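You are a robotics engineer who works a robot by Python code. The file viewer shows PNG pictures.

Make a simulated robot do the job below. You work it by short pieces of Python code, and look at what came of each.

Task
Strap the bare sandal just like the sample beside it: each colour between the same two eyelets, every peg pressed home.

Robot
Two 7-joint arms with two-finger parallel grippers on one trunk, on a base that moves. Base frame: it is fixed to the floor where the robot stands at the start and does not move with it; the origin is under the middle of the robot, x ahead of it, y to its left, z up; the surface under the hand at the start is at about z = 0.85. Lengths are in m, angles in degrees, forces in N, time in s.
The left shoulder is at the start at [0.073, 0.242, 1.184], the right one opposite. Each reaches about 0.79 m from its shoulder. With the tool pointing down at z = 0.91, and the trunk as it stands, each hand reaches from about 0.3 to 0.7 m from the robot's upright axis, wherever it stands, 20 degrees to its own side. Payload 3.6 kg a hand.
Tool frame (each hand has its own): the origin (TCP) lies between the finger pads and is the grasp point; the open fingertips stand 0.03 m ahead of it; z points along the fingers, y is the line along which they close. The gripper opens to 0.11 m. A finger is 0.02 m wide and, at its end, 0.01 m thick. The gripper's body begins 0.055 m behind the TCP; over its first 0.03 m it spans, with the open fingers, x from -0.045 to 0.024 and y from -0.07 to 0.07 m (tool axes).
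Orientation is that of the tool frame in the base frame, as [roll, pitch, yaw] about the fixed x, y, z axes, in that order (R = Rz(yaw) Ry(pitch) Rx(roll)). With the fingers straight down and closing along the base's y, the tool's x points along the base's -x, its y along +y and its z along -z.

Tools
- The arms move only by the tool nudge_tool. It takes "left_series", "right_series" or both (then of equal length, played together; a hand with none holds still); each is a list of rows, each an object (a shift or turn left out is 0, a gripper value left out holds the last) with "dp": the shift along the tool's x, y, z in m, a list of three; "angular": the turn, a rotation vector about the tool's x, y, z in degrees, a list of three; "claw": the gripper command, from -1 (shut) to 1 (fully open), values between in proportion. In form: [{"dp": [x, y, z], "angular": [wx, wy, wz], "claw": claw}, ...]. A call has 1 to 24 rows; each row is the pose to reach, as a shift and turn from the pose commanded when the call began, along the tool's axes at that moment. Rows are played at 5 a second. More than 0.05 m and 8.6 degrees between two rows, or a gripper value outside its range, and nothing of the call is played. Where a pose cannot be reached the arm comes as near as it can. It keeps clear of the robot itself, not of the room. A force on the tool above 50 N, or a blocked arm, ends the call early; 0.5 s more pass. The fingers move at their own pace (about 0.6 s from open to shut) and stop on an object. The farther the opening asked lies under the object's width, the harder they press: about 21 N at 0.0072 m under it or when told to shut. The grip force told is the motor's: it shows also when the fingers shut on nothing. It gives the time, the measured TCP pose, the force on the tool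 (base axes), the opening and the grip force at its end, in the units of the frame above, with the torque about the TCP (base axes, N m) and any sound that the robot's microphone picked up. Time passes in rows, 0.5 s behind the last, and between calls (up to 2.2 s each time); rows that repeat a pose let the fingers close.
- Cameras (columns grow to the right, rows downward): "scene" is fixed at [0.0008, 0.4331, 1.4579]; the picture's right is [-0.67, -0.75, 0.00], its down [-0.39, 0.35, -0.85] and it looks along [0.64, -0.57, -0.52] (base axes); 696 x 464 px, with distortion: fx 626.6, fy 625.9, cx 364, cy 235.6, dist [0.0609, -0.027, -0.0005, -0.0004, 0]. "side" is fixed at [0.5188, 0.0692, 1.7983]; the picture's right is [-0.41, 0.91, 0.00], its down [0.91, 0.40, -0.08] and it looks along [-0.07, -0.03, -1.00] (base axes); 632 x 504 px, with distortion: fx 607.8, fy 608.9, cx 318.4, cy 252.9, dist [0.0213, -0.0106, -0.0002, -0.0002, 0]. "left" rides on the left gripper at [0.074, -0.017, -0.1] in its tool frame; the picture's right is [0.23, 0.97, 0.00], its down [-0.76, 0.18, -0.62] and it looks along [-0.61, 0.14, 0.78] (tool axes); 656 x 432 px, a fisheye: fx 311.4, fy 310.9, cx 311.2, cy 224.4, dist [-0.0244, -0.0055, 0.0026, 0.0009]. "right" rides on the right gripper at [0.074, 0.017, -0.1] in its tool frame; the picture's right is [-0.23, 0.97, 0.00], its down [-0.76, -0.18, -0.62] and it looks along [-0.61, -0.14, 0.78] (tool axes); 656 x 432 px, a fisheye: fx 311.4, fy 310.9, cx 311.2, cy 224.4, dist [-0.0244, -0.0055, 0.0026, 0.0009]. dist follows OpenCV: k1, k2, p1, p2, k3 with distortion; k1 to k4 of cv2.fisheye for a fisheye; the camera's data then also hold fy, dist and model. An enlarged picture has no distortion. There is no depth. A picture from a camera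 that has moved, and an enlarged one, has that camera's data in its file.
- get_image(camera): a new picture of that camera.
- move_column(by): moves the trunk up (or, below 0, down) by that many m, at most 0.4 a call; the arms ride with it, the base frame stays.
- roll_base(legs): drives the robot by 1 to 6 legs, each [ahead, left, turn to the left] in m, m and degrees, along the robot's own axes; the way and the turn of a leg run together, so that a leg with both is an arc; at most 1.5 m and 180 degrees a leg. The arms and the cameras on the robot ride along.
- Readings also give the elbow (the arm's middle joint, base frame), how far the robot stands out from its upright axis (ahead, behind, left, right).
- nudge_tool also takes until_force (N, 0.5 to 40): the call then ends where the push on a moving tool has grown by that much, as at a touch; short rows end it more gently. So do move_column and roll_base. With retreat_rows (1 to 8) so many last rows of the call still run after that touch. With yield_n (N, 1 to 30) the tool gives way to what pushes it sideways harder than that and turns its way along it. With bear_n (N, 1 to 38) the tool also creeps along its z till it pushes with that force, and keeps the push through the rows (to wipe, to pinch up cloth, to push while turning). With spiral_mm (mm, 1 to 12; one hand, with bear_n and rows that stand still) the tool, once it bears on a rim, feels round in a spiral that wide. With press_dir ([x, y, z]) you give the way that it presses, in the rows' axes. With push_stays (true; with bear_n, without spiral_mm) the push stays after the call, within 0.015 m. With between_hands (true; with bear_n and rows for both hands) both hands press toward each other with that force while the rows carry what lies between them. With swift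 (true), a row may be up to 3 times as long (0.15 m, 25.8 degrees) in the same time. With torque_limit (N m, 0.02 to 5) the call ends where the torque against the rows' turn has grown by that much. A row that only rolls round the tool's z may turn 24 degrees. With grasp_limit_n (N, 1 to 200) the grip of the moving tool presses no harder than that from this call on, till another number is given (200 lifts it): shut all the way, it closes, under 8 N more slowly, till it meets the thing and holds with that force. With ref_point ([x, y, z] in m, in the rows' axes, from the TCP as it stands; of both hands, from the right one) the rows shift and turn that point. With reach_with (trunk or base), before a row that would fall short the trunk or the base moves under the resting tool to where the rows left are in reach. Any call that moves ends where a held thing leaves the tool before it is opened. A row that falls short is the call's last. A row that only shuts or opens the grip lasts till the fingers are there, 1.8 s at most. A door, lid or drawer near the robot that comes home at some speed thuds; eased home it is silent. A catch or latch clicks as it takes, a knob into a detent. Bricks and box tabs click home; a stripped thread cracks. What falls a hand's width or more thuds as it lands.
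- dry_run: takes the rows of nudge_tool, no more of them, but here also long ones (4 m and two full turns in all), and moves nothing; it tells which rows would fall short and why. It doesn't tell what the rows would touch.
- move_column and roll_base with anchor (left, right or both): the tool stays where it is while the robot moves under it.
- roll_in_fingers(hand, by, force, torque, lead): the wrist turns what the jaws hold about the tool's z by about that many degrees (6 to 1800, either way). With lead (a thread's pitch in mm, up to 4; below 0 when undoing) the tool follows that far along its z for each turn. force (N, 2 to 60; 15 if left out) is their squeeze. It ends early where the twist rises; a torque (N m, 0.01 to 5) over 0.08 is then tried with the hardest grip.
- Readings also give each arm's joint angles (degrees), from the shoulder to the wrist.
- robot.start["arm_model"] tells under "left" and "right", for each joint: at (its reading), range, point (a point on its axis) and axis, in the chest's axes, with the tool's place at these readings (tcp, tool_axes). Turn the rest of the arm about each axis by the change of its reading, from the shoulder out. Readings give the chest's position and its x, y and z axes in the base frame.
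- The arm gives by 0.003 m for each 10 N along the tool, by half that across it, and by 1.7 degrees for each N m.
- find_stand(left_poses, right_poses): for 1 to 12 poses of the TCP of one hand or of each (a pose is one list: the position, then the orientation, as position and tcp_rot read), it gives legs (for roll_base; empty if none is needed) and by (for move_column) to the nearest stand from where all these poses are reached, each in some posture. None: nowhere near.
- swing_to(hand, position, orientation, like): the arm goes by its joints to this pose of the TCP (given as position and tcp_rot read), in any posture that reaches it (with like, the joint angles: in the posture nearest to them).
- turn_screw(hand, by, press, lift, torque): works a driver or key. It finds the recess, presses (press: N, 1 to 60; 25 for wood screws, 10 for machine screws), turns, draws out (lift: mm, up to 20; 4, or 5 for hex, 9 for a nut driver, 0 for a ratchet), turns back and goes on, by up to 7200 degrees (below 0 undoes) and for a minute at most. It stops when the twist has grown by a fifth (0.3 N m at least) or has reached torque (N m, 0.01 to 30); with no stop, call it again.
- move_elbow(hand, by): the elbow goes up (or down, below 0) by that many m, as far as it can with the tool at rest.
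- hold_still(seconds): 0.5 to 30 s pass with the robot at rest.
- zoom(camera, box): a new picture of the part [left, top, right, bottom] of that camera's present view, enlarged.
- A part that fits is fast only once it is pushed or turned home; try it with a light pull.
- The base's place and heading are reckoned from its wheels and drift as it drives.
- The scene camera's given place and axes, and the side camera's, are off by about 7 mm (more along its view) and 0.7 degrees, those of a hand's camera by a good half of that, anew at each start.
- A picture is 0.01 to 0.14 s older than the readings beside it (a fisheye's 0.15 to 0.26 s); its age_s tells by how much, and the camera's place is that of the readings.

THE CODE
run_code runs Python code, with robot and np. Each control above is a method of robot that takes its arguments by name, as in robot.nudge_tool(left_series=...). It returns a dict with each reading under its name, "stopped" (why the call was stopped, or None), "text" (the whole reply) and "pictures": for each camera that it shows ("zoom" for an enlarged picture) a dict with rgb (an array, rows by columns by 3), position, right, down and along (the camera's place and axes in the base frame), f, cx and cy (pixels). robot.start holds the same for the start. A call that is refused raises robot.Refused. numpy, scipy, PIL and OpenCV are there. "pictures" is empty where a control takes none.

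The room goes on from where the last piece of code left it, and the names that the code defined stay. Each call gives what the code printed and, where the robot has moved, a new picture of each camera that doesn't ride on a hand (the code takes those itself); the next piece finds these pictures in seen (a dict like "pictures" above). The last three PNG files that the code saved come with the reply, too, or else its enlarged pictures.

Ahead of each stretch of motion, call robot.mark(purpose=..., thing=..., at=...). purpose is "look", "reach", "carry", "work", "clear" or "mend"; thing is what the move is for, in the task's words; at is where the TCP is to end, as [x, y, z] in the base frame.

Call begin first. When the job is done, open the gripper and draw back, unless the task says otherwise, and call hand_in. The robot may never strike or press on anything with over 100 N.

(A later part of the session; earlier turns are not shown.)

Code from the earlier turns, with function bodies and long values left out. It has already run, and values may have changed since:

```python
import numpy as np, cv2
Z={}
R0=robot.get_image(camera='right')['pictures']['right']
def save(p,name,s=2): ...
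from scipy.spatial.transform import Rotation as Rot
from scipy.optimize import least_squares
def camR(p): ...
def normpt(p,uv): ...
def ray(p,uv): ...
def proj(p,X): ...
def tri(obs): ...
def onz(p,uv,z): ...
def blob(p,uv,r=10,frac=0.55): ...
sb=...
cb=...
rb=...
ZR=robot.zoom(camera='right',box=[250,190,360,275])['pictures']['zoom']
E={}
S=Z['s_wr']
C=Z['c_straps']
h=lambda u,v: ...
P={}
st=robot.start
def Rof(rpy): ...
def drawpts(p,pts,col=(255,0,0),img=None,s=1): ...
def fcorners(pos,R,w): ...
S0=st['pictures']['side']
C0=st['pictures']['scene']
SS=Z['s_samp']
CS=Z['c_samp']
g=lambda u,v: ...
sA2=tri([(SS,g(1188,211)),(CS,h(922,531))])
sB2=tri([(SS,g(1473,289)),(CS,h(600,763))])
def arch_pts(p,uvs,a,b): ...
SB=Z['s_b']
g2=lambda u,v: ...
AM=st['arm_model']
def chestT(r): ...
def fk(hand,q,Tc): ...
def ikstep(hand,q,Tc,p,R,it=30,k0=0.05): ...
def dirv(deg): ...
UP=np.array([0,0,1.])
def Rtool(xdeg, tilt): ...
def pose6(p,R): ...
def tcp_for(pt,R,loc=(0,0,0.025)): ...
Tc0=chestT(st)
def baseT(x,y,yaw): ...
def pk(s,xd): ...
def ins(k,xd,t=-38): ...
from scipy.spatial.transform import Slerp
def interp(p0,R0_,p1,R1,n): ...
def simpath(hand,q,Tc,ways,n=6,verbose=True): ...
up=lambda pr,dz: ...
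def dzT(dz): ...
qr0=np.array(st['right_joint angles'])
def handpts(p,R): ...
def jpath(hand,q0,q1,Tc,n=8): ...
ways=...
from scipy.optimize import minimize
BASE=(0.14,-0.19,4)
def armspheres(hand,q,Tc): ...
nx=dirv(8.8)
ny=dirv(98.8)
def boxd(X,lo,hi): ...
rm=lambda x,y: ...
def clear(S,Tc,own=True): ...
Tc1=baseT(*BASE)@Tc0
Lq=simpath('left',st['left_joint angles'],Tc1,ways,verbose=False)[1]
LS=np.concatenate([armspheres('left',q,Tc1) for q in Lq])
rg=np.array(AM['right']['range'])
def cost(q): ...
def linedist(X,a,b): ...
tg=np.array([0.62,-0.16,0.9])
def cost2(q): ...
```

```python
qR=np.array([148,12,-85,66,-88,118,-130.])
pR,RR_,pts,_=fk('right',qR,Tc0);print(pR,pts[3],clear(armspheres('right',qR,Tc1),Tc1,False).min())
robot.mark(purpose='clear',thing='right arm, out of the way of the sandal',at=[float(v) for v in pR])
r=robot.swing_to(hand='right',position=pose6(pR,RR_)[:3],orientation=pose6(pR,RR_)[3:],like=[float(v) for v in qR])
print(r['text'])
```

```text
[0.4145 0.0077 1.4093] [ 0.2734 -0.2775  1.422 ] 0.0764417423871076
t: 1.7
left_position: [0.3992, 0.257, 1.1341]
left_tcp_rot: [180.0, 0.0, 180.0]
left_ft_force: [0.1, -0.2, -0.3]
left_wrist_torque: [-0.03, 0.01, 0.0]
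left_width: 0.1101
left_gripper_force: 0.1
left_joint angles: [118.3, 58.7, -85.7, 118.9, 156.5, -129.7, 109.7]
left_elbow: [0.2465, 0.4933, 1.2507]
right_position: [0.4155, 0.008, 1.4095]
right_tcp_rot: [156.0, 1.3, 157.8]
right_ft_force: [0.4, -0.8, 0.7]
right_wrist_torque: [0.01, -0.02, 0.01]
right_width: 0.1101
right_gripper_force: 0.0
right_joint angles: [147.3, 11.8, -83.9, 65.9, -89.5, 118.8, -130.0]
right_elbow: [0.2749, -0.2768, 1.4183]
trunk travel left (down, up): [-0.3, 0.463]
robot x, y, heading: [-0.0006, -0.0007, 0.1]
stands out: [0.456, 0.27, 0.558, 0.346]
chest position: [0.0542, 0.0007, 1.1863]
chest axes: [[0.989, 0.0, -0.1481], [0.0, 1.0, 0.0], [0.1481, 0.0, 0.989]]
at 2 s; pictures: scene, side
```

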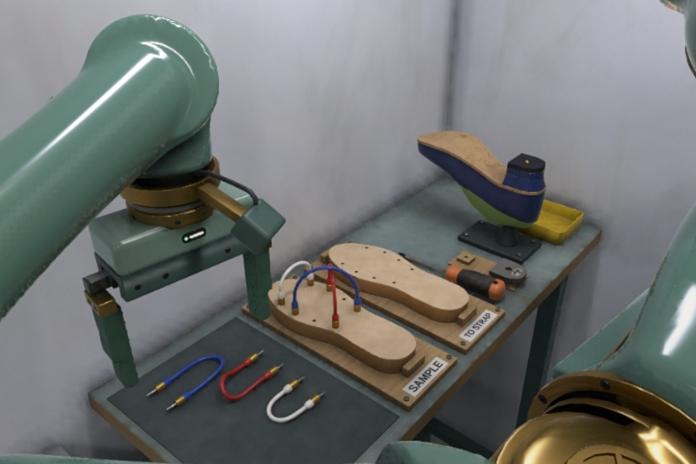

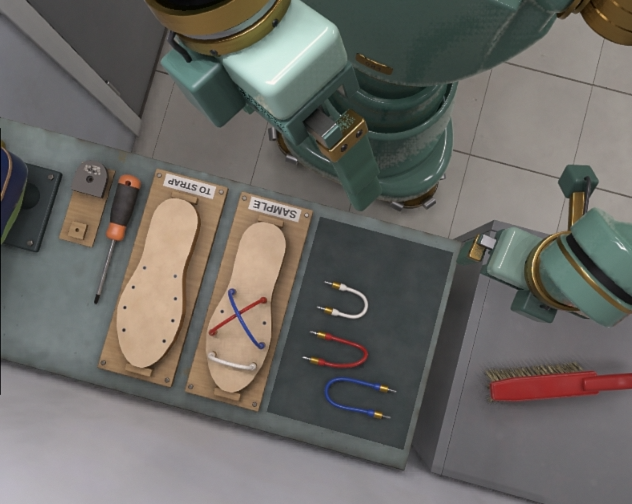

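```python
Z['s_top']=robot.zoom(camera='side',box=[140,155,330,245])['pictures']['zoom']
Z['s_bot']=robot.zoom(camera='side',box=[90,335,290,425])['pictures']['zoom']
Z['c_heel']=robot.zoom(camera='scene',box=[380,290,520,415])['pictures']['zoom']
robot.mark(purpose='reach',thing='white strap',at=[0.52,0.095,1.134])
r=robot.roll_base(legs=[[0.133,-0.195,4]])
print(r['text'])
L1=robot.get_image(camera='left')['pictures']['left'];R1=robot.get_image(camera='right')['pictures']['right']
save(L1,'L1',1.6);save(R1,'R1',1.6)
```

```text
t: 4.5
left_position: [0.5151, 0.0991, 1.1341]
left_tcp_rot: [-179.9, 0.2, -176.2]
left_ft_force: [0.7, -0.4, 0.3]
left_wrist_torque: [0.02, -0.01, -0.03]
left_width: 0.1101
left_gripper_force: 0.1
left_joint angles: [118.3, 58.7, -85.7, 118.9, 156.4, -129.7, 109.7]
left_elbow: [0.3501, 0.322, 1.2481]
right_position: [0.5467, -0.1507, 1.4098]
right_tcp_rot: [156.0, 1.3, 161.5]
right_ft_force: [-0.3, -0.6, 0.3]
right_wrist_torque: [0.01, 0.02, -0.05]
right_width: 0.1101
right_gripper_force: 0.0
right_joint angles: [147.3, 11.8, -83.8, 65.9, -89.5, 118.8, -129.9]
right_elbow: [0.4275, -0.4438, 1.4211]
trunk travel left (down, up): [-0.3, 0.463]
robot x, y, heading: [0.1349, -0.1884, 3.7]
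stands out: [0.455, 0.299, 0.559, 0.346]
chest position: [0.1861, -0.1821, 1.1877]
chest axes: [[0.9869, 0.0646, -0.1476], [-0.0654, 0.9979, -0.0004], [0.1473, 0.01, 0.989]]
at 5 s; pictures: scene, side, L1.png, R1.png
```

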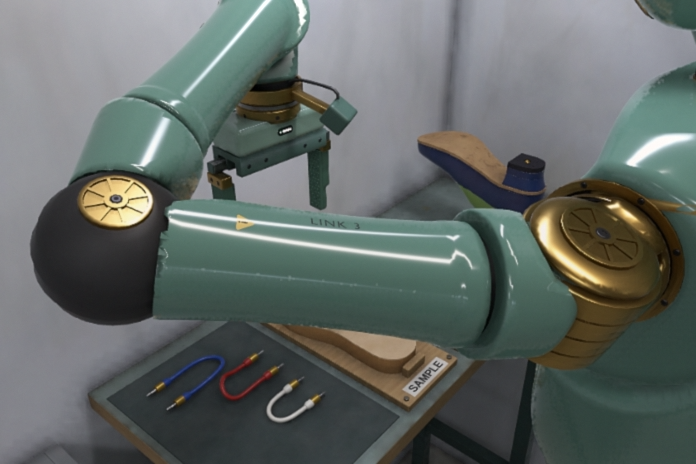

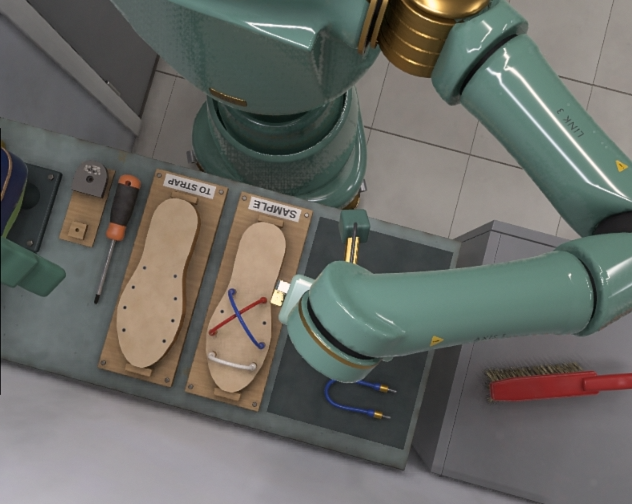

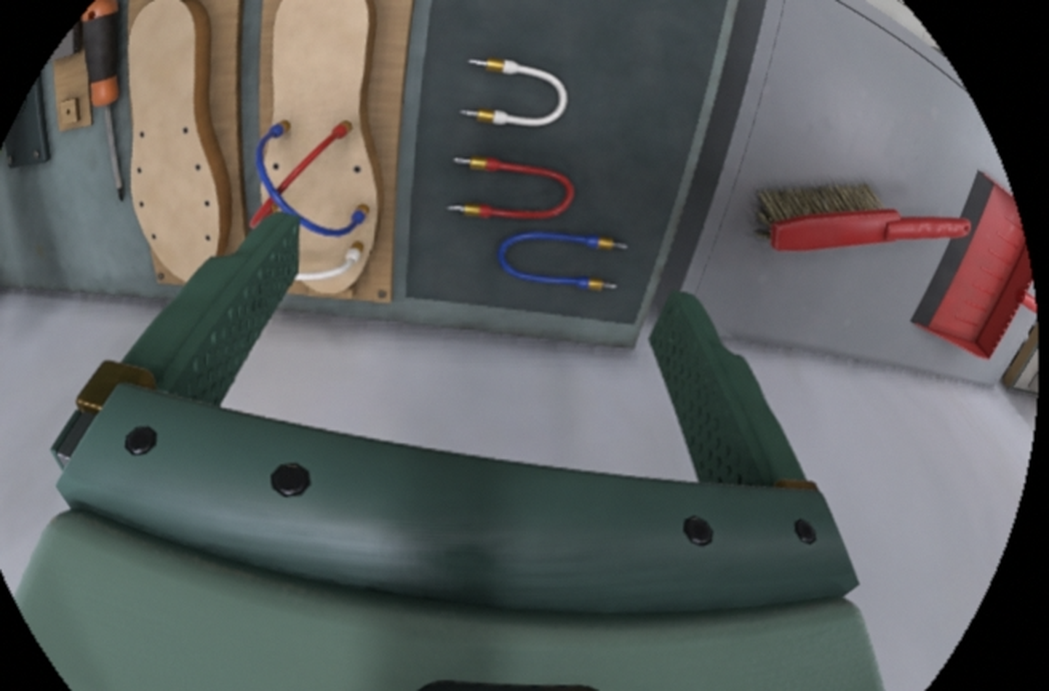

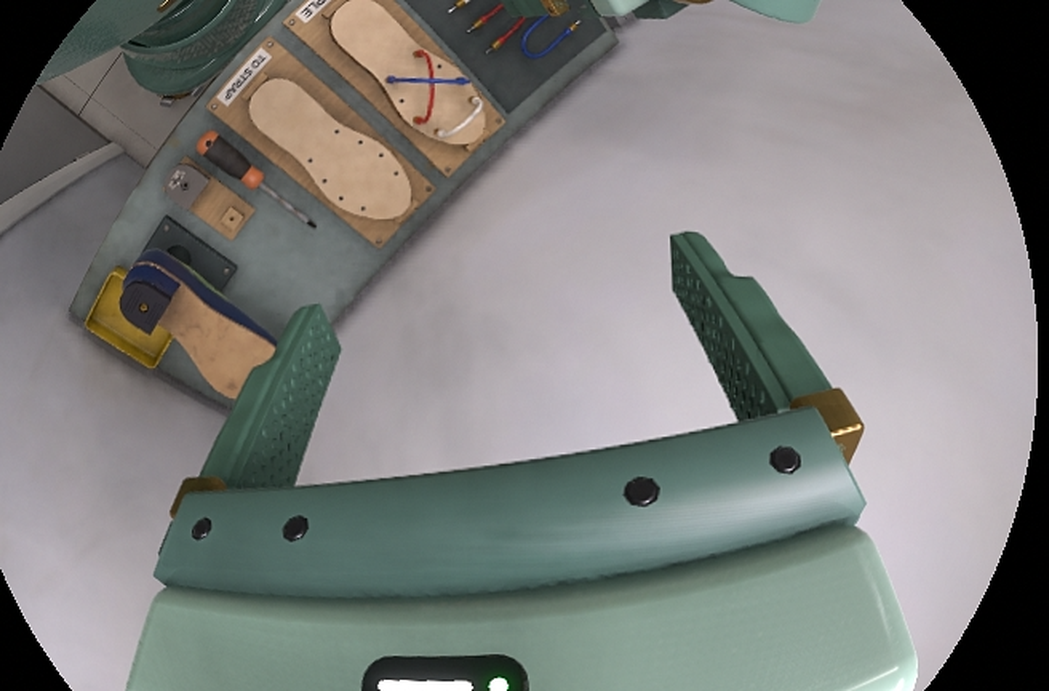

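```python
last=r
OBS=[]   # (camname, nominal base pose (pos,R), unit ray in nominal camera frame, id, sigma(rad), epoch)
CAL={c:np.zeros(6) for c in('left','right','side','scene')}
def addobs(cam,base,zp,uv,idn,sig=1.0,epoch=1):
    Rb=camR(base);U,_,V=np.linalg.svd(Rb);Rb=U@V
    d=Rb.T@ray(zp,uv)[1]
    OBS.append((cam,np.array(base['position'],float),Rb,d,idn,sig*{'left':0.0007,'right':0.0007,'side':0.0003,'scene':0.0003}[cam],epoch))
def fix(cam,base,zp=None):
    # picture dict with calibrated pose
    zp=base if zp is None else zp
    Rb=camR(base);c=CAL[cam];D=Rb@Rot.from_rotvec(c[3:]).as_matrix()@np.linalg.inv(Rb)
    q=dict(zp);q['position']=np.array(base['position'])+Rb@c[:3]
    for k in('right','down','along'): q[k]=D@np.array(zp[k])
    return q
def zoomat(cam,base,pts,margin=12,minw=None):
    uv=proj(fix(cam,base),pts);H,W=base['rgb'].shape[:2]
    lo=uv.min(0)-margin;hi=uv.max(0)+margin;c=(lo+hi)/2;hw=np.maximum((hi-lo)/2,(minw or 60)/2)
    box=[int(max(0,c[0]-hw[0])),int(max(0,c[1]-hw[1])),int(min(W,c[0]+hw[0])),int(min(H,c[1]+hw[1]))]
    return robot.zoom(camera=cam,box=box)['pictures']['zoom']
def collar(zp,uv,r):
    im=zp['rgb'];hsv=cv2.cvtColor(im,cv2.COLOR_RGB2HSV).astype(int);f=im.astype(float)
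    m=((hsv[...,0]>=14)&(hsv[...,0]<=32)&(hsv[...,1]>70)&(hsv[...,2]>40)).astype(np.uint8)
    m=cv2.morphologyEx(m,cv2.MORPH_CLOSE,np.ones((5,5),np.uint8))
    n,lab,stt,cen=cv2.connectedComponentsWithStats(m)
    c=[i for i in range(1,n) if stt[i,4]>0.3*r*r];i=min(c,key=lambda i:np.linalg.norm(cen[i]-uv))
    ys,xs=np.nonzero(lab==i);hull=cv2.convexHull(np.c_[xs,ys].astype(np.int32));M=cv2.moments(hull)
    return np.array([M['m10']/M['m00'],M['m01']/M['m00']])
LM={k:E[k].copy() for k in E};LM['sA2']=sA2[0];LM['sB2']=sB2[0]
for s in('w1','w2','r1','r2','b1','b2'):
    a=P[s+'tip']-P[s+'end'];a[2]=0;a/=np.linalg.norm(a);LM[s]=(P[s+'end']+P[s+'tip'])/2-a*0.0013
def auto(cam,base,zp,ids,epoch=1,shift=(0,0),show=None):
    fp=fix(cam,base,zp);im=zp['rgb'].copy();H,W=im.shape[:2]
    for k in ids:
        uv=proj(fp,LM[k])[0]+shift;sc=zp['f']/np.linalg.norm(LM[k]-fp['position'])
        if k[0] in 'wrb': c=collar(zp,uv,0.006*sc);sg=2.0
        else:
            rr=int(0.007*sc);u,v=int(uv[0]),int(uv[1]);y0=max(v-rr,0);x0=max(u-rr,0)
            w=cv2.GaussianBlur(zp['rgb'][...,0].astype(np.float32),(0,0),0.001*sc)[y0:v+rr,x0:u+rr];j=np.unravel_index(w.argmin(),w.shape)
            c=blob(zp,(x0+j[1],y0+j[0]),int(0.0042*sc));sg=1.0
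        addobs(cam,base,zp,c,k,sg,epoch)
        cv2.drawMarker(im,(int(round(c[0])),int(round(c[1]))),(0,255,0),cv2.MARKER_CROSS,9,1);cv2.circle(im,(int(uv[0]),int(uv[1])),2,(255,0,255),-1)
    return im
def tile(ims,name,cols=2,s=1):
    H=max(i.shape[0] for i in ims);W=max(i.shape[1] for i in ims);rows=-(-len(ims)//cols);a=np.zeros((H*rows,W*cols,3),np.uint8)
    for n,i in enumerate(ims): a[n//cols*H:n//cols*H+i.shape[0],n%cols*W:n%cols*W+i.shape[1]]=i
    save(a,name,s)
EY=list(E)
for k in EY: addobs('side',S0,Z['s_bare'],sb[k],k);addobs('scene',C0,Z['c_bare'],cb[k],k);addobs('right',R0,ZR,rb[k],k,epoch=0)
ims=[auto('side',S0,SS,['sA2','sB2']),auto('scene',C0,CS,['sA2','sB2']),auto('side',S0,S,['w1','w2','r1','r2']),auto('side',S0,SB,['b1','b2']),auto('scene',C0,C,['w1','w2','r1','r2','b1','b2'])]
tile(ims,'cal0',3,0.8)
za=zoomat('left',L1,[LM[k] for k in EY]);zb=zoomat('left',L1,[LM['sA2'],LM['sB2']]);zc=zoomat('left',L1,[LM[k] for k in('w1','w2','r1','r2')],20);zd=zoomat('left',L1,[LM['b1'],LM['b2']],20)
ze=zoomat('right',R1,[LM[k] for k in EY+['sA2','sB2']])
ims=[auto('left',L1,za,EY),auto('left',L1,zb,['sA2','sB2']),auto('left',L1,zc,['w1','w2','r1','r2']),auto('left',L1,zd,['b1','b2']),auto('right',R1,ze,EY+['sA2','sB2'])]
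tile(ims,'cal1',3,0.8)
print({k:v for k,v in za.items() if k!='rgb'})
```

```text
{'position': array([0.4423, 0.0754, 1.2341]), 'right': array([-0.2903,  0.9569,  0.0002]), 'down': array([0.7485, 0.2269, 0.6231]), 'along': array([ 0.5962,  0.181 , -0.7822]), 'f': 1387.9, 'cx': 1496.0, 'cy': 949.4, 'age_s': 0.189}
at 5 s; pictures: cal0.png, cal1.png
```

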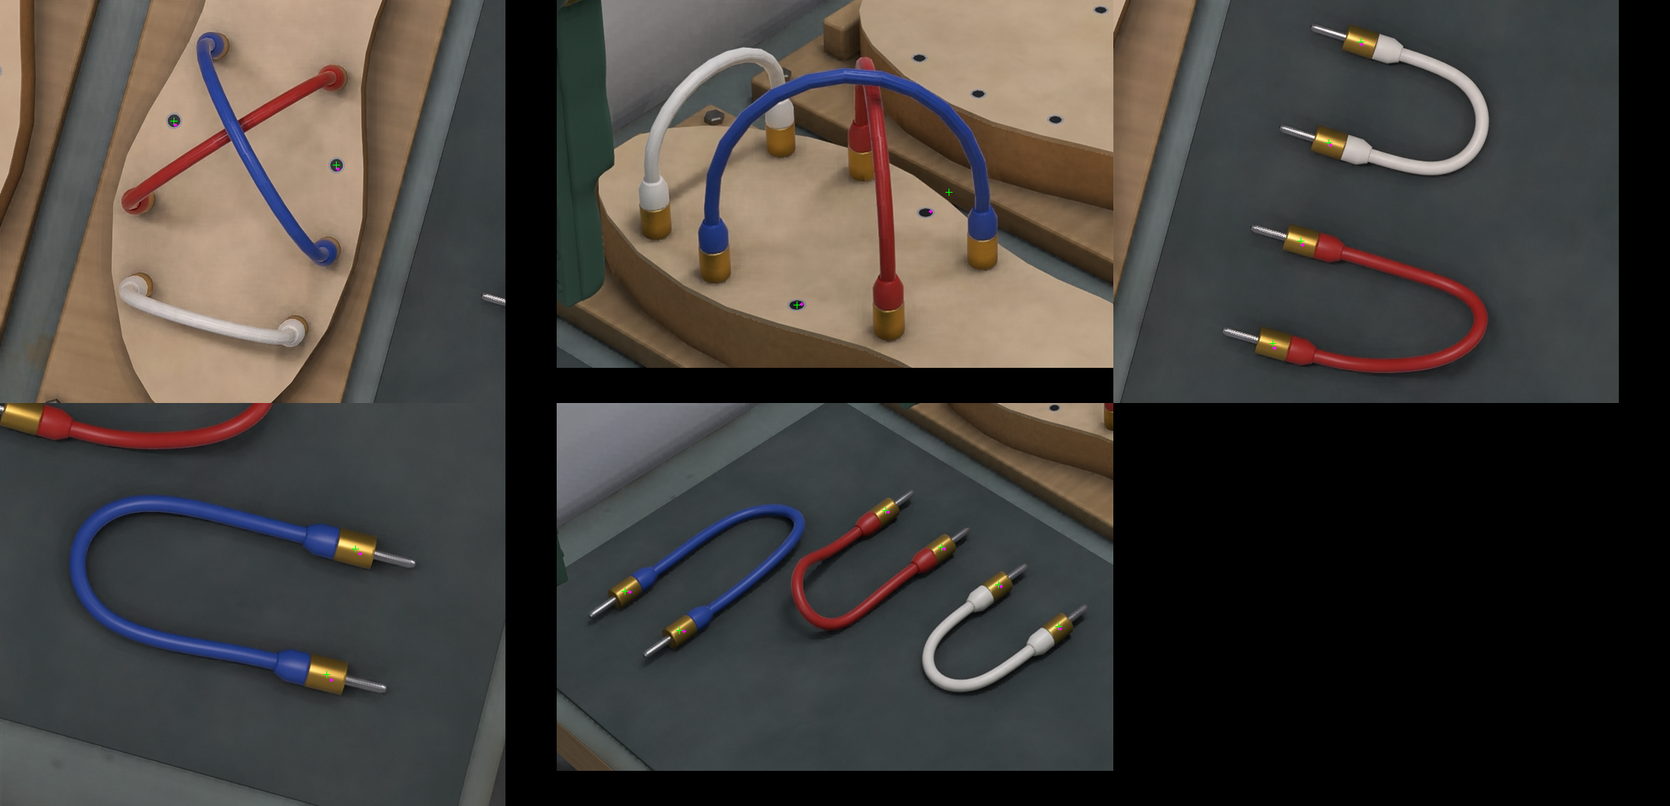

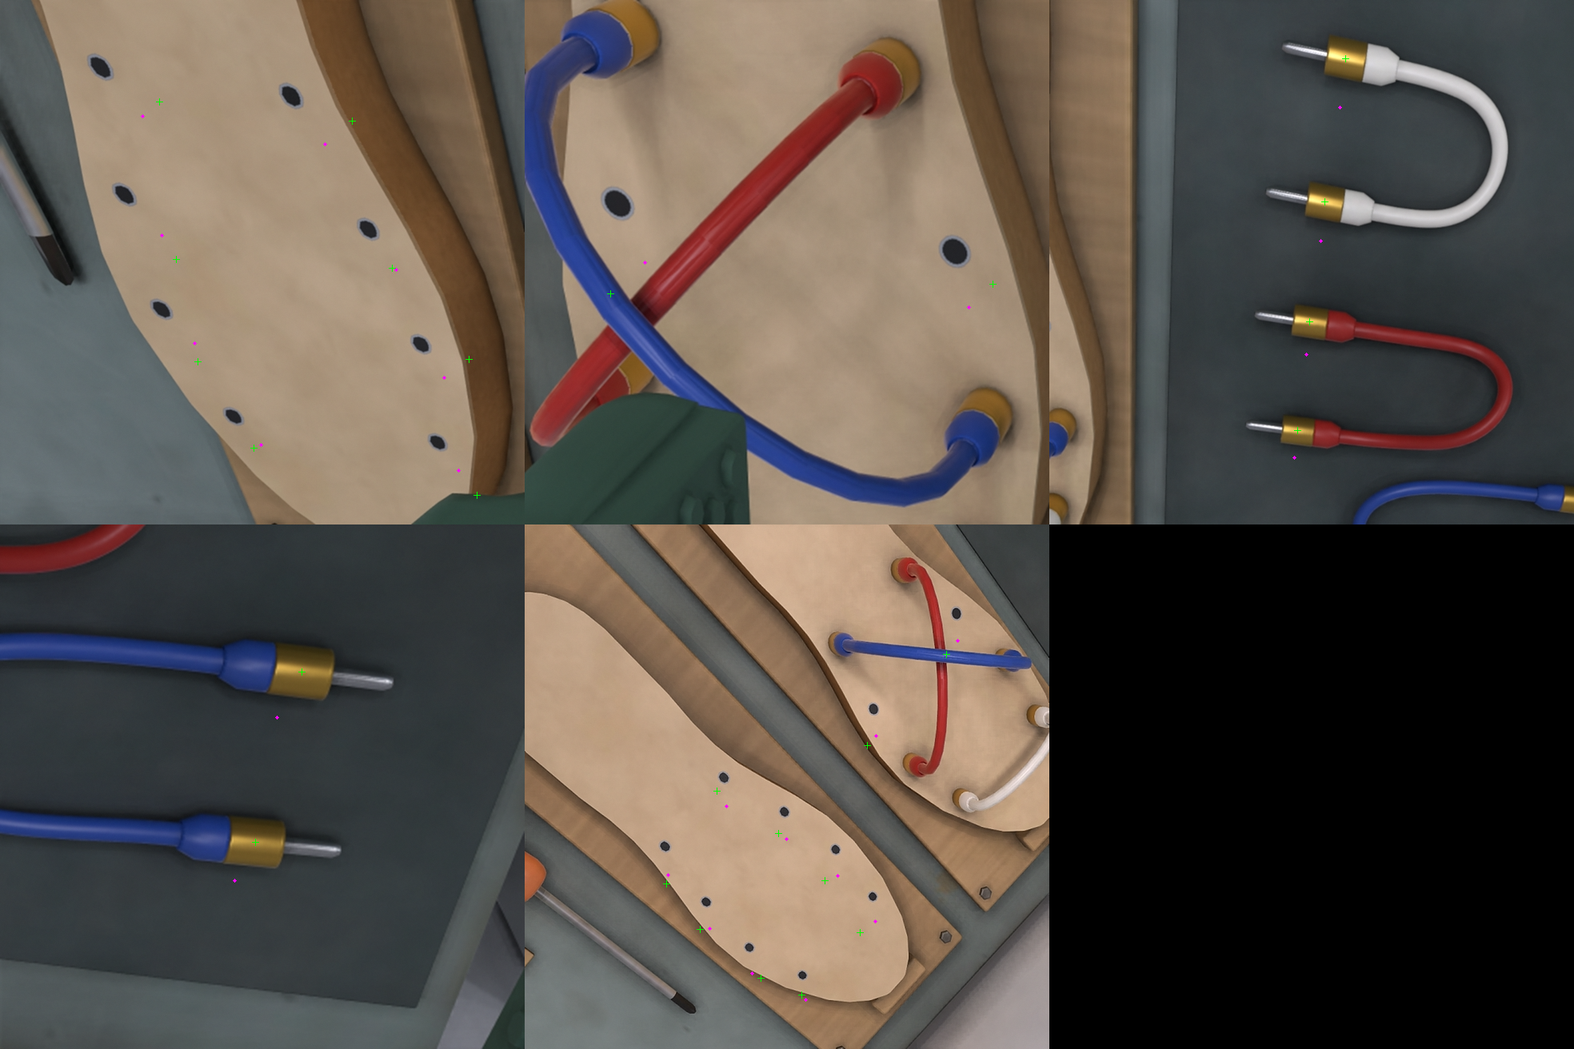

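```python
OBS[:]=[o for o in OBS if not((o[0] in('left','right') and o[6]==1 and o[4][0] not in 'wrb') or (o[0]=='scene' and o[4]=='sA2'))]
def seeds(cam,base,zp,d,epoch=1):
    for k,uv in d.items():
        sc=zp['f']/np.linalg.norm(LM[k]-zp['position']);c=blob(zp,uv,int(0.0045*sc));addobs(cam,base,zp,c,k,1,epoch)
seeds('scene',C0,CS,{'sA2':h(922,531)})
t=lambda u,v,c,r_:(u/0.8-656*c,v/0.8-656*r_)
seeds('left',L1,za,{'A1':t(100,66,0,0),'A2':t(124,194,0,0),'A3':t(161,309,0,0),'A4':t(233,416,0,0),'B1':t(290,96,0,0),'B2':t(368,229,0,0),'B3':t(420,344,0,0),'B4':t(437,442,0,0)})
seeds('left',L1,zb,{'sA2':t(618,203,1,0),'sB2':t(955,251,1,0)})
seeds('right',R1,ze,{'A1':t(665,846,1,1),'A2':t(706,902,1,1),'A3':t(749,947,1,1),'A4':t(802,975,1,1),'B1':t(724,777,1,1),'B2':t(784,812,1,1),'B3':t(836,849,1,1),'B4':t(872,896,1,1),'sA2':t(873,709,1,1),'sB2':t(956,613,1,1)})
ODO=np.zeros(6)
TOOLOBS=[]
def bundle(verbose=True):
    global ODO
    ids=list(LM);cams=list(CAL)
    x0=np.r_[np.concatenate([CAL[c] for c in cams]),ODO,np.concatenate([LM[k] for k in ids])]
    ci=np.array([cams.index(o[0]) for o in OBS]);li=np.array([ids.index(o[4]) for o in OBS])
    PB=np.array([o[1] for o in OBS]);RB=np.array([o[2] for o in OBS]);D=np.array([o[3] for o in OBS]);SG=np.array([o[5] for o in OBS]);EP=np.array([o[6]==0 for o in OBS])
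    ctr=np.array([0.07,-0.1,0.0])
    def res(x,full=False):
        c=x[:24].reshape(4,6);od=x[24:30];L=x[30:].reshape(-1,3)
        o=PB+np.einsum('nij,nj->ni',RB,c[ci,:3]);d=np.einsum('nij,nj->ni',RB,Rot.from_rotvec(c[ci,3:]).apply(D))
        Ro=Rot.from_rotvec(od[3:]);o[EP]=Ro.apply(o[EP]-ctr)+ctr+od[:3];d[EP]=Ro.apply(d[EP])
        v=L[li]-o;n=np.linalg.norm(v,axis=1,keepdims=True);e=np.cross(d,v/n)
        if full: return np.linalg.norm(e,axis=1)*n[:,0]
        r_=[(e/SG[:,None]).ravel(),(c[:2]/np.r_[[.0025]*3,[.005]*3]).ravel(),od/[.01,.01,.002,.002,.002,.01]]
        for j,B in((2,S0),(3,C0)):
            Rb=camR(B);pp=Ro.apply(B['position']-ctr)+ctr+od[:3]
            r_+=[(B['position']+Rb@c[j,:3]-pp)/0.007,(Rb@c[j,3:]-od[3:])/0.009]
        ez=np.array([L[ids.index(k),2] for k in ids if k[0] in 'ABs']);r_.append((ez-ez.mean())/0.0004)
        ez=np.array([L[ids.index(k),2] for k in ids if k[0] in 'wrb']);r_.append((ez-ez.mean())/0.0005)
        for cam,Xc,dd,sg in TOOLOBS:
            j=cams.index(cam);v=Xc-c[j,:3];r_.append(np.cross(Rot.from_rotvec(c[j,3:]).apply(dd),v/np.linalg.norm(v))/sg)
        return np.concatenate(r_)
    s=least_squares(res,x0,loss='soft_l1',f_scale=2,x_scale=0.001)
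    for j,c in enumerate(cams): CAL[c]=s.x[6*j:6*j+6]
    ODO=s.x[24:30]
    for j,k in enumerate(ids): LM[k]=s.x[30+3*j:33+3*j]
    if verbose:
        e=res(s.x,True);sd=np.sqrt(np.diag(np.linalg.pinv(s.jac.T@s.jac)))
        for j,c in enumerate(cams): print(c,np.round(CAL[c][:3]*1000,1),np.round(np.degrees(CAL[c][3:]),2),'res mm rms %.2f max %.2f'%(np.sqrt(np.mean(e[ci==j]**2))*1000,e[ci==j].max()*1000),'sd',np.round(sd[6*j:6*j+3]*1000,1))
        print('odo',ODO)
        for j,k in enumerate(ids): print(k,LM[k],np.round(sd[30+3*j:33+3*j]*1000,1))
bundle()
```

```text
left [2.  0.1 3.1] [-0.17 -0.06  0.09] res mm rms 0.09 max 0.15 sd [2.3 2.1 2.6]
right [-0.4  1.  -4.5] [-0.13  0.12 -0.44] res mm rms 0.09 max 0.15 sd [2.1 2.2 2.4]
side [ 3.8 -6.2  3.7] [ 0.23  0.14 -0.15] res mm rms 0.16 max 0.29 sd [4.7 5.3 3.5]
scene [ 1.2 -3.8  5.3] [-0.13  0.42 -0.19] res mm rms 0.19 max 0.34 sd [4.  3.8 4.7]
odo [-0.0073  0.0038  0.0001  0.0004  0.0001  0.0008]
A1 [ 0.5657 -0.1867  0.8896] [2.7 2.3 3.9]
A2 [ 0.5984 -0.1895  0.8896] [2.7 2.3 3.9]
A3 [ 0.6305 -0.188   0.8896] [2.8 2.3 3.9]
A4 [ 0.6608 -0.175   0.8896] [2.9 2.3 3.9]
B1 [ 0.5584 -0.1398  0.8897] [2.6 2.2 3.9]
B2 [ 0.5885 -0.1253  0.8897] [2.7 2.2 3.9]
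B3 [ 0.6192 -0.1152  0.8897] [2.7 2.2 3.9]
B4 [ 0.6513 -0.1141  0.8897] [2.8 2.3 3.9]
sA2 [ 0.5775 -0.0542  0.8897] [2.6 2.2 3.9]
sB2 [0.5676 0.0099 0.8897] [2.6 2.3 3.9]
w1 [0.472  0.0847 0.8608] [2.5 2.5 4.1]
w2 [0.5117 0.0893 0.8608] [2.6 2.5 4.1]
r1 [0.5498 0.0946 0.8608] [2.6 2.5 4.1]
r2 [0.5892 0.1006 0.8609] [2.7 2.6 4.1]
b1 [0.5846 0.2141 0.8608] [2.8 3.  4.1]
b2 [0.6239 0.2213 0.8608] [2.9 3.1 4.1]
at 5 s; pictures: none, as the robot has not moved
```

```python
from scipy.interpolate import CubicSpline, PchipInterpolator
from scipy.spatial.transform import RotationSpline
def cur(r=None):
    r=last if r is None else r
    return np.array(r['left_position'],float),Rof(r['left_tcp_rot'])
def claw(w): return float(np.clip(2*w/0.11-1,-1,1))
def path(keys,vp=0.04,va=7.5,nmin=2,ease=True,start=None):
    ks=[cur() if start is None else start]+list(keys)
    ps=np.array([k[0] for k in ks]);Rs=Rot.from_matrix([k[1] for k in ks])
    seg=[max(np.linalg.norm(ps[i+1]-ps[i])/vp,np.degrees((Rs[i].inv()*Rs[i+1]).magnitude())/va,1e-3) for i in range(len(ks)-1)]
    u=np.r_[0,np.cumsum(seg)]
    fp=PchipInterpolator(u,ps) if len(ks)>2 else (lambda t:ps[0]+np.outer(np.atleast_1d(t)/u[-1],ps[1]-ps[0]))
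    rv=(Rs[0].inv()*Rs).as_rotvec()
    fr=RotationSpline(u,Rs) if len(ks)>2 else Slerp(u,Rs)
    tt=np.linspace(0,u[-1],400);PP=fp(tt);RR=fr(tt)
    ds=np.maximum(np.linalg.norm(np.diff(PP,axis=0),axis=1)/vp,np.degrees((RR[:-1].inv()*RR[1:]).magnitude())/va)+1e-9;s=np.r_[0,np.cumsum(ds)]
    n=max(nmin,int(np.ceil(s[-1]+(1.3 if ease else 0))))
    w=np.ones(n)
    if ease and n>=3: w[0]=0.55;w[-1]=0.35; w[-2]*=0.8
    ss=np.cumsum(w)/w.sum()*s[-1];ti=np.clip(np.interp(ss,s,tt),0,u[-1])
    return list(zip(fp(ti),fr(ti).as_matrix()))
def torows(poses,w=None,w0=None,start=None,wfrac=(0,1)):
    p0,R0_=cur() if start is None else start;rows=[];n=len(poses)
    for i,(p,R) in enumerate(poses):
        row={'dp':[float(v) for v in R0_.T@(p-p0)],'angular':[float(v) for v in np.degrees(Rot.from_matrix(R0_.T@R).as_rotvec())]}
        if w is not None:
            a=last['left_width'] if w0 is None else w0
            f=np.clip(((i+1)/n-wfrac[0])/(wfrac[1]-wfrac[0]),0,1)
            if f>0: row['claw']=claw(a+(w-a)*f)
        rows.append(row)
    return rows
def brief(r):
    print({k:r[k] for k in('t','stopped','left_position','left_tcp_rot','left_ft_force','left_wrist_torque','left_width','left_gripper_force','left_joint angles','left_elbow')})
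    known=set(st.keys());ex=[l for l in r['text'].split('\n') if l.split(':')[0] not in known]
    if ex: print(ex)
def nudge(rows,**kw):
    global last
    last=robot.nudge_tool(left_series=rows,**kw);brief(last);return last
def mark(purpose,thing,p): robot.mark(purpose=purpose,thing=thing,at=[float(v) for v in p])
def pickpose(s,xdeg,th=55,sap=0.0135,clr=0.0008):
    a=dirv(xdeg);R=Rtool(xdeg,th);base=LM[s]+a*0.006
    apex=base-a*sap+UP*(-0.005+clr)
    return apex-R@np.array([-0.01,0,0.03]),R
gp,gR=pickpose('w1',277.5)
print(gp)
mid=(gp+np.array([0.005,0.025,0.115]),Rtool(248,33))
ps=path([mid]);rows=torows(ps,w=0.05)
full=path([mid,(gp+[0,0.005,0.03],gR)])
print(len(rows),robot.dry_run(left_series=torows(full))['text'])
```

```text
[0.4685 0.1108 0.882 ]
11 every row is in reach
at 5 s; pictures: scene, side
```

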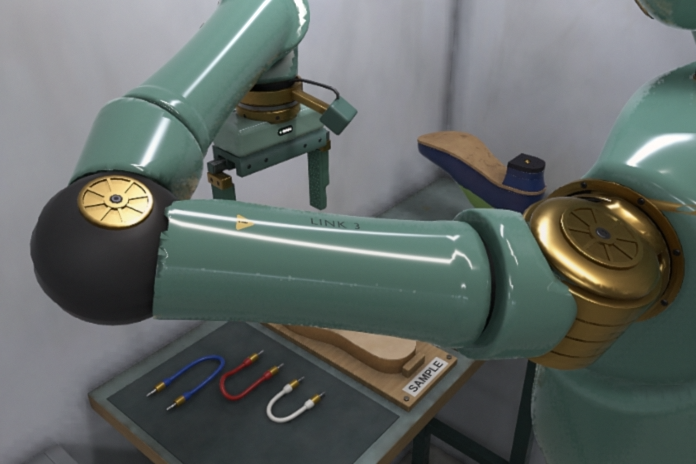

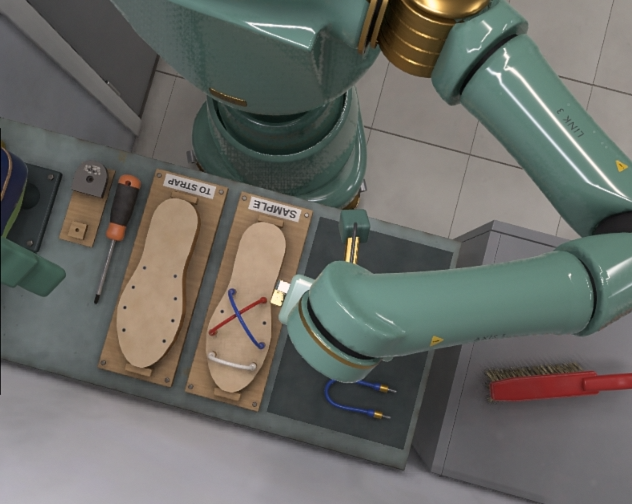

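```python
pre=(gp+[0,0.0,0.03],gR)
mark('reach','white strap, first peg',gp)
nudge(torows(path([mid,pre]),w=0.026))
L2=robot.get_image(camera='left')['pictures']['left']
save(L2,'L2',1.6)
fp=fix('left',L2);print({k:np.round(proj(fp,LM[k])[0]) for k in LM})
```

```text
{'t': 8.3, 'stopped': None, 'left_position': [0.4662, 0.1102, 0.9112], 'left_tcp_rot': [179.8, -54.9, -82.5], 'left_ft_force': [-0.5, 0.6, 0.1], 'left_wrist_torque': [-0.02, -0.02, 0.02], 'left_width': 0.0259, 'left_gripper_force': 0.2, 'left_joint angles': [79.9, 85.7, -103.1, 116.5, 153.5, -51.5, 98.9], 'left_elbow': [0.2178, 0.371, 1.1644]}
["left joints allow a turn about the tool's z of: [270.0, -70.0]"]
{'A1': array([286., -58.]), 'A2': array([259., -63.]), 'A3': array([232., -66.]), 'A4': array([203., -64.]), 'B1': array([278., -44.]), 'B2': array([243., -43.]), 'B3': array([210., -42.]), 'B4': array([181., -43.]), 'sA2': array([220., -10.]), 'sB2': array([191.,  39.]), 'w1': array([292., 197.]), 'w2': array([224., 184.]), 'r1': array([163., 174.]), 'r2': array([108., 167.]), 'b1': array([ 57., 341.]), 'b2': array([ 16., 325.])}
at 8 s; pictures: scene, side, L2.png
```

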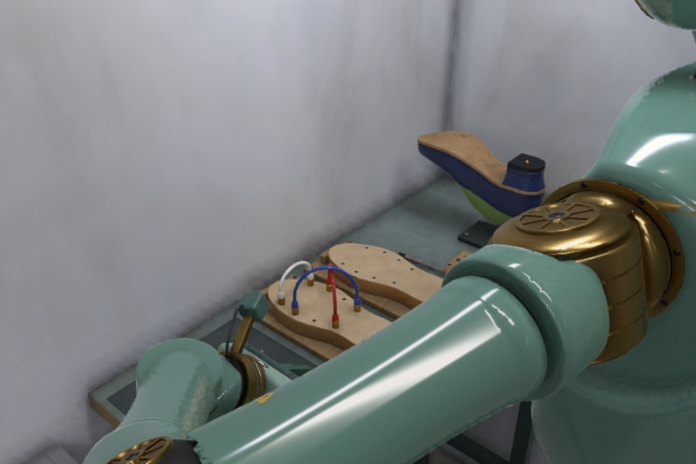

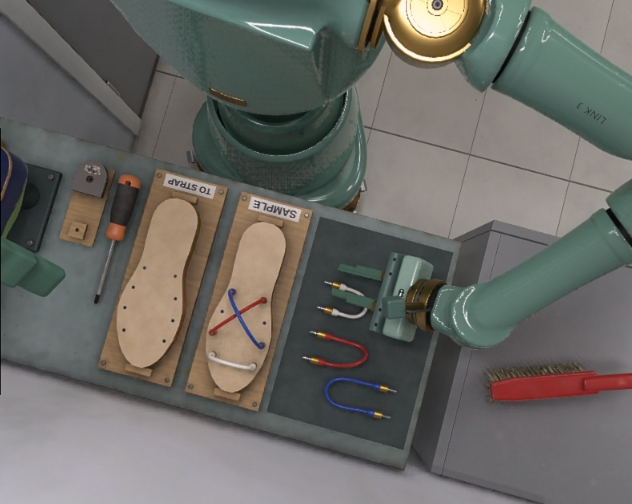

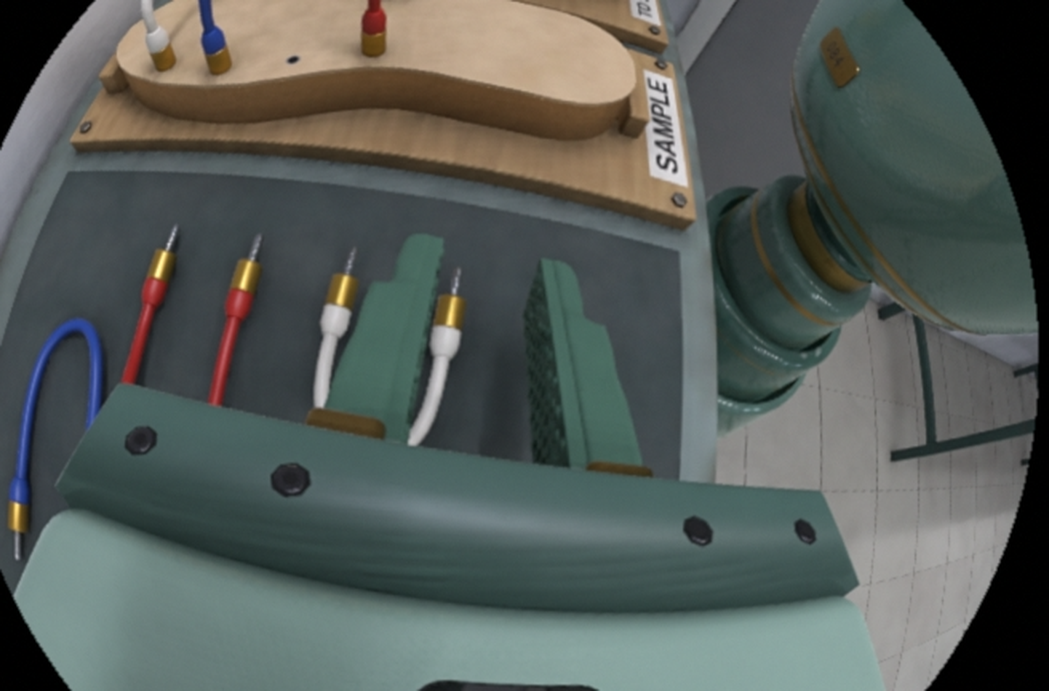

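```python
def zbox(cam,box): return robot.zoom(camera=cam,box=[int(v) for v in box])['pictures']['zoom']
z1=zbox('left',[190,135,310,255]);z2=zbox('left',[75,125,185,235]);z3=zbox('left',[150,5,220,75]);z4=zbox('left',[240,125,370,255])
def seedat(base,zp,uv):
    o,d=ray(base,uv);return proj(zp,o+d*0.2)[0]
ims=[]
for zp,dd in((z1,{'w1':(450,311),'w2':(342,290)}),(z2,{'r1':(246,275),'r2':(161,265)})):
    im=zp['rgb'].copy()
    for k,uv in dd.items():
        c=collar(zp,seedat(L2,zp,np.array(uv)/1.6),40);addobs('left',L2,zp,c,k,3);cv2.drawMarker(im,(int(c[0]),int(c[1])),(0,255,0),cv2.MARKER_CROSS,9,1)
    ims.append(im)
seeds('left',L2,z3,{'sB2':seedat(L2,z3,(293/1.6,59/1.6))})
bundle()
p,R=cur();w=last['left_width']
ims.append(drawpts(fix('left',L2,z4),fcorners(p,R,w)))
zs=zbox('side',[310,245,415,330]);ims.append(drawpts(fix('side',S0,zs),fcorners(p,R,w)))
tile(ims,'t',2,1.1)
```

```text
left [3.4 1.7 5.6] [-0.28 -0.12  0.09] res mm rms 0.10 max 0.19 sd [1.4 1.2 2.2]
right [ 0.6  1.3 -3.3] [-0.2   0.24 -0.37] res mm rms 0.08 max 0.15 sd [2.  2.  2.3]
side [ 5.  -4.4  2.9] [ 0.11  0.11 -0.1 ] res mm rms 0.15 max 0.28 sd [4.5 5.  3. ]
scene [-2.5 -2.8  4.3] [-0.1   0.44 -0.16] res mm rms 0.22 max 0.46 sd [3.4 3.  3.2]
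odo [-0.0067  0.0039 -0.0001  0.0001  0.0002  0.    ]
A1 [ 0.5688 -0.1853  0.8881] [1.7 1.5 2.4]
A2 [ 0.6017 -0.1882  0.8881] [1.8 1.6 2.4]
A3 [ 0.6338 -0.1867  0.8881] [1.8 1.6 2.4]
A4 [ 0.6642 -0.1738  0.8881] [1.9 1.5 2.4]
B1 [ 0.5616 -0.1383  0.8881] [1.6 1.4 2.3]
B2 [ 0.5918 -0.1238  0.8881] [1.6 1.4 2.4]
B3 [ 0.6226 -0.1137  0.8882] [1.7 1.4 2.4]
B4 [ 0.6548 -0.1126  0.8882] [1.8 1.4 2.4]
sA2 [ 0.5808 -0.0525  0.8881] [1.5 1.2 2.3]
sB2 [0.5709 0.0118 0.8881] [1.4 1.1 2.3]
w1 [0.4753 0.0869 0.8588] [1.3 1.1 2.5]
w2 [0.515  0.0915 0.8588] [1.4 1.1 2.5]
r1 [0.5532 0.0967 0.8589] [1.5 1.1 2.5]
r2 [0.5927 0.1027 0.8589] [1.6 1.1 2.5]
b1 [0.5883 0.2166 0.8588] [1.6 1.2 2.6]
b2 [0.6277 0.2238 0.8588] [1.7 1.2 2.6]
at 8 s; pictures: t.png
```

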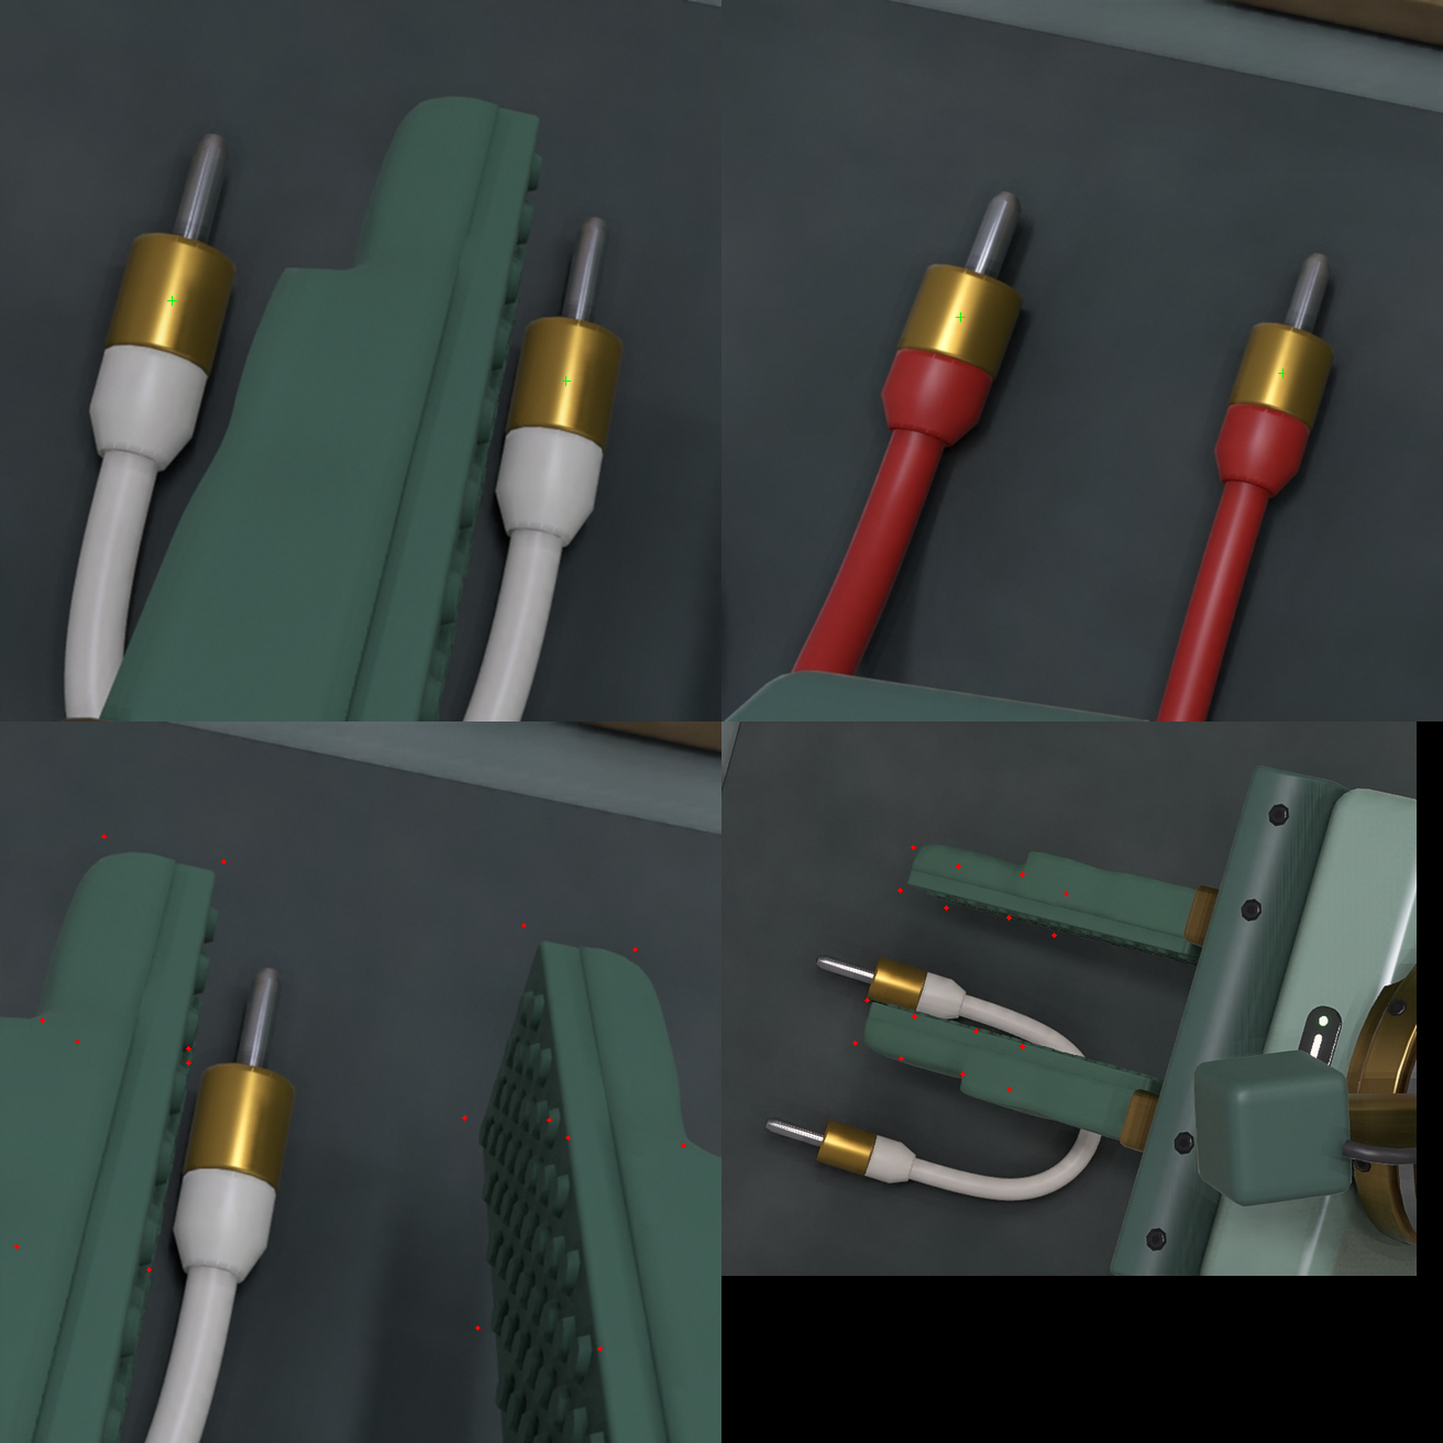

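```python
gp,gR=pickpose('w1',277.5,clr=0.0)
print(gp)
p,R=cur()
ps=[(p+(gp+[0,0,0.006]-p)*f,gR) for f in (0.35,0.7,1)]+[(gp+[0,0,z],gR) for z in np.arange(0.005,-0.0051,-0.001)]
nudge(torows(ps,w=0.022,wfrac=(0,0.2)),until_force=2.5)
z4=zbox('left',[240,125,370,255]);zs=zbox('side',[310,245,415,330]);tile([z4['rgb'],zs['rgb']],'t',2,1.1)
```

```text
[0.4719 0.113  0.8792]
{'t': 12.2, 'stopped': "stopped in row 14 (left hand): the force on the tool changed by as much as was asked; the commanded pose now lies on the row's line, as far along as the tool got", 'left_position': [0.4735, 0.1131, 0.8786], 'left_tcp_rot': [179.5, -55.1, -81.9], 'left_ft_force': [-0.9, 0.4, 2.0], 'left_wrist_torque': [-0.07, -0.03, -0.04], 'left_width': 0.0216, 'left_gripper_force': 0.0, 'left_joint angles': [75.4, 81.6, -103.9, 111.1, 156.4, -48.8, 91.5], 'left_elbow': [0.2361, 0.368, 1.1473]}
["left joints allow a turn about the tool's z of: [270.0, -80.0]", "stopped in row 14 (left hand): the force on the tool changed by as much as was asked; the commanded pose now lies on the row's line, as far along as the tool got"]
at 12 s; pictures: scene, side, t.png
```

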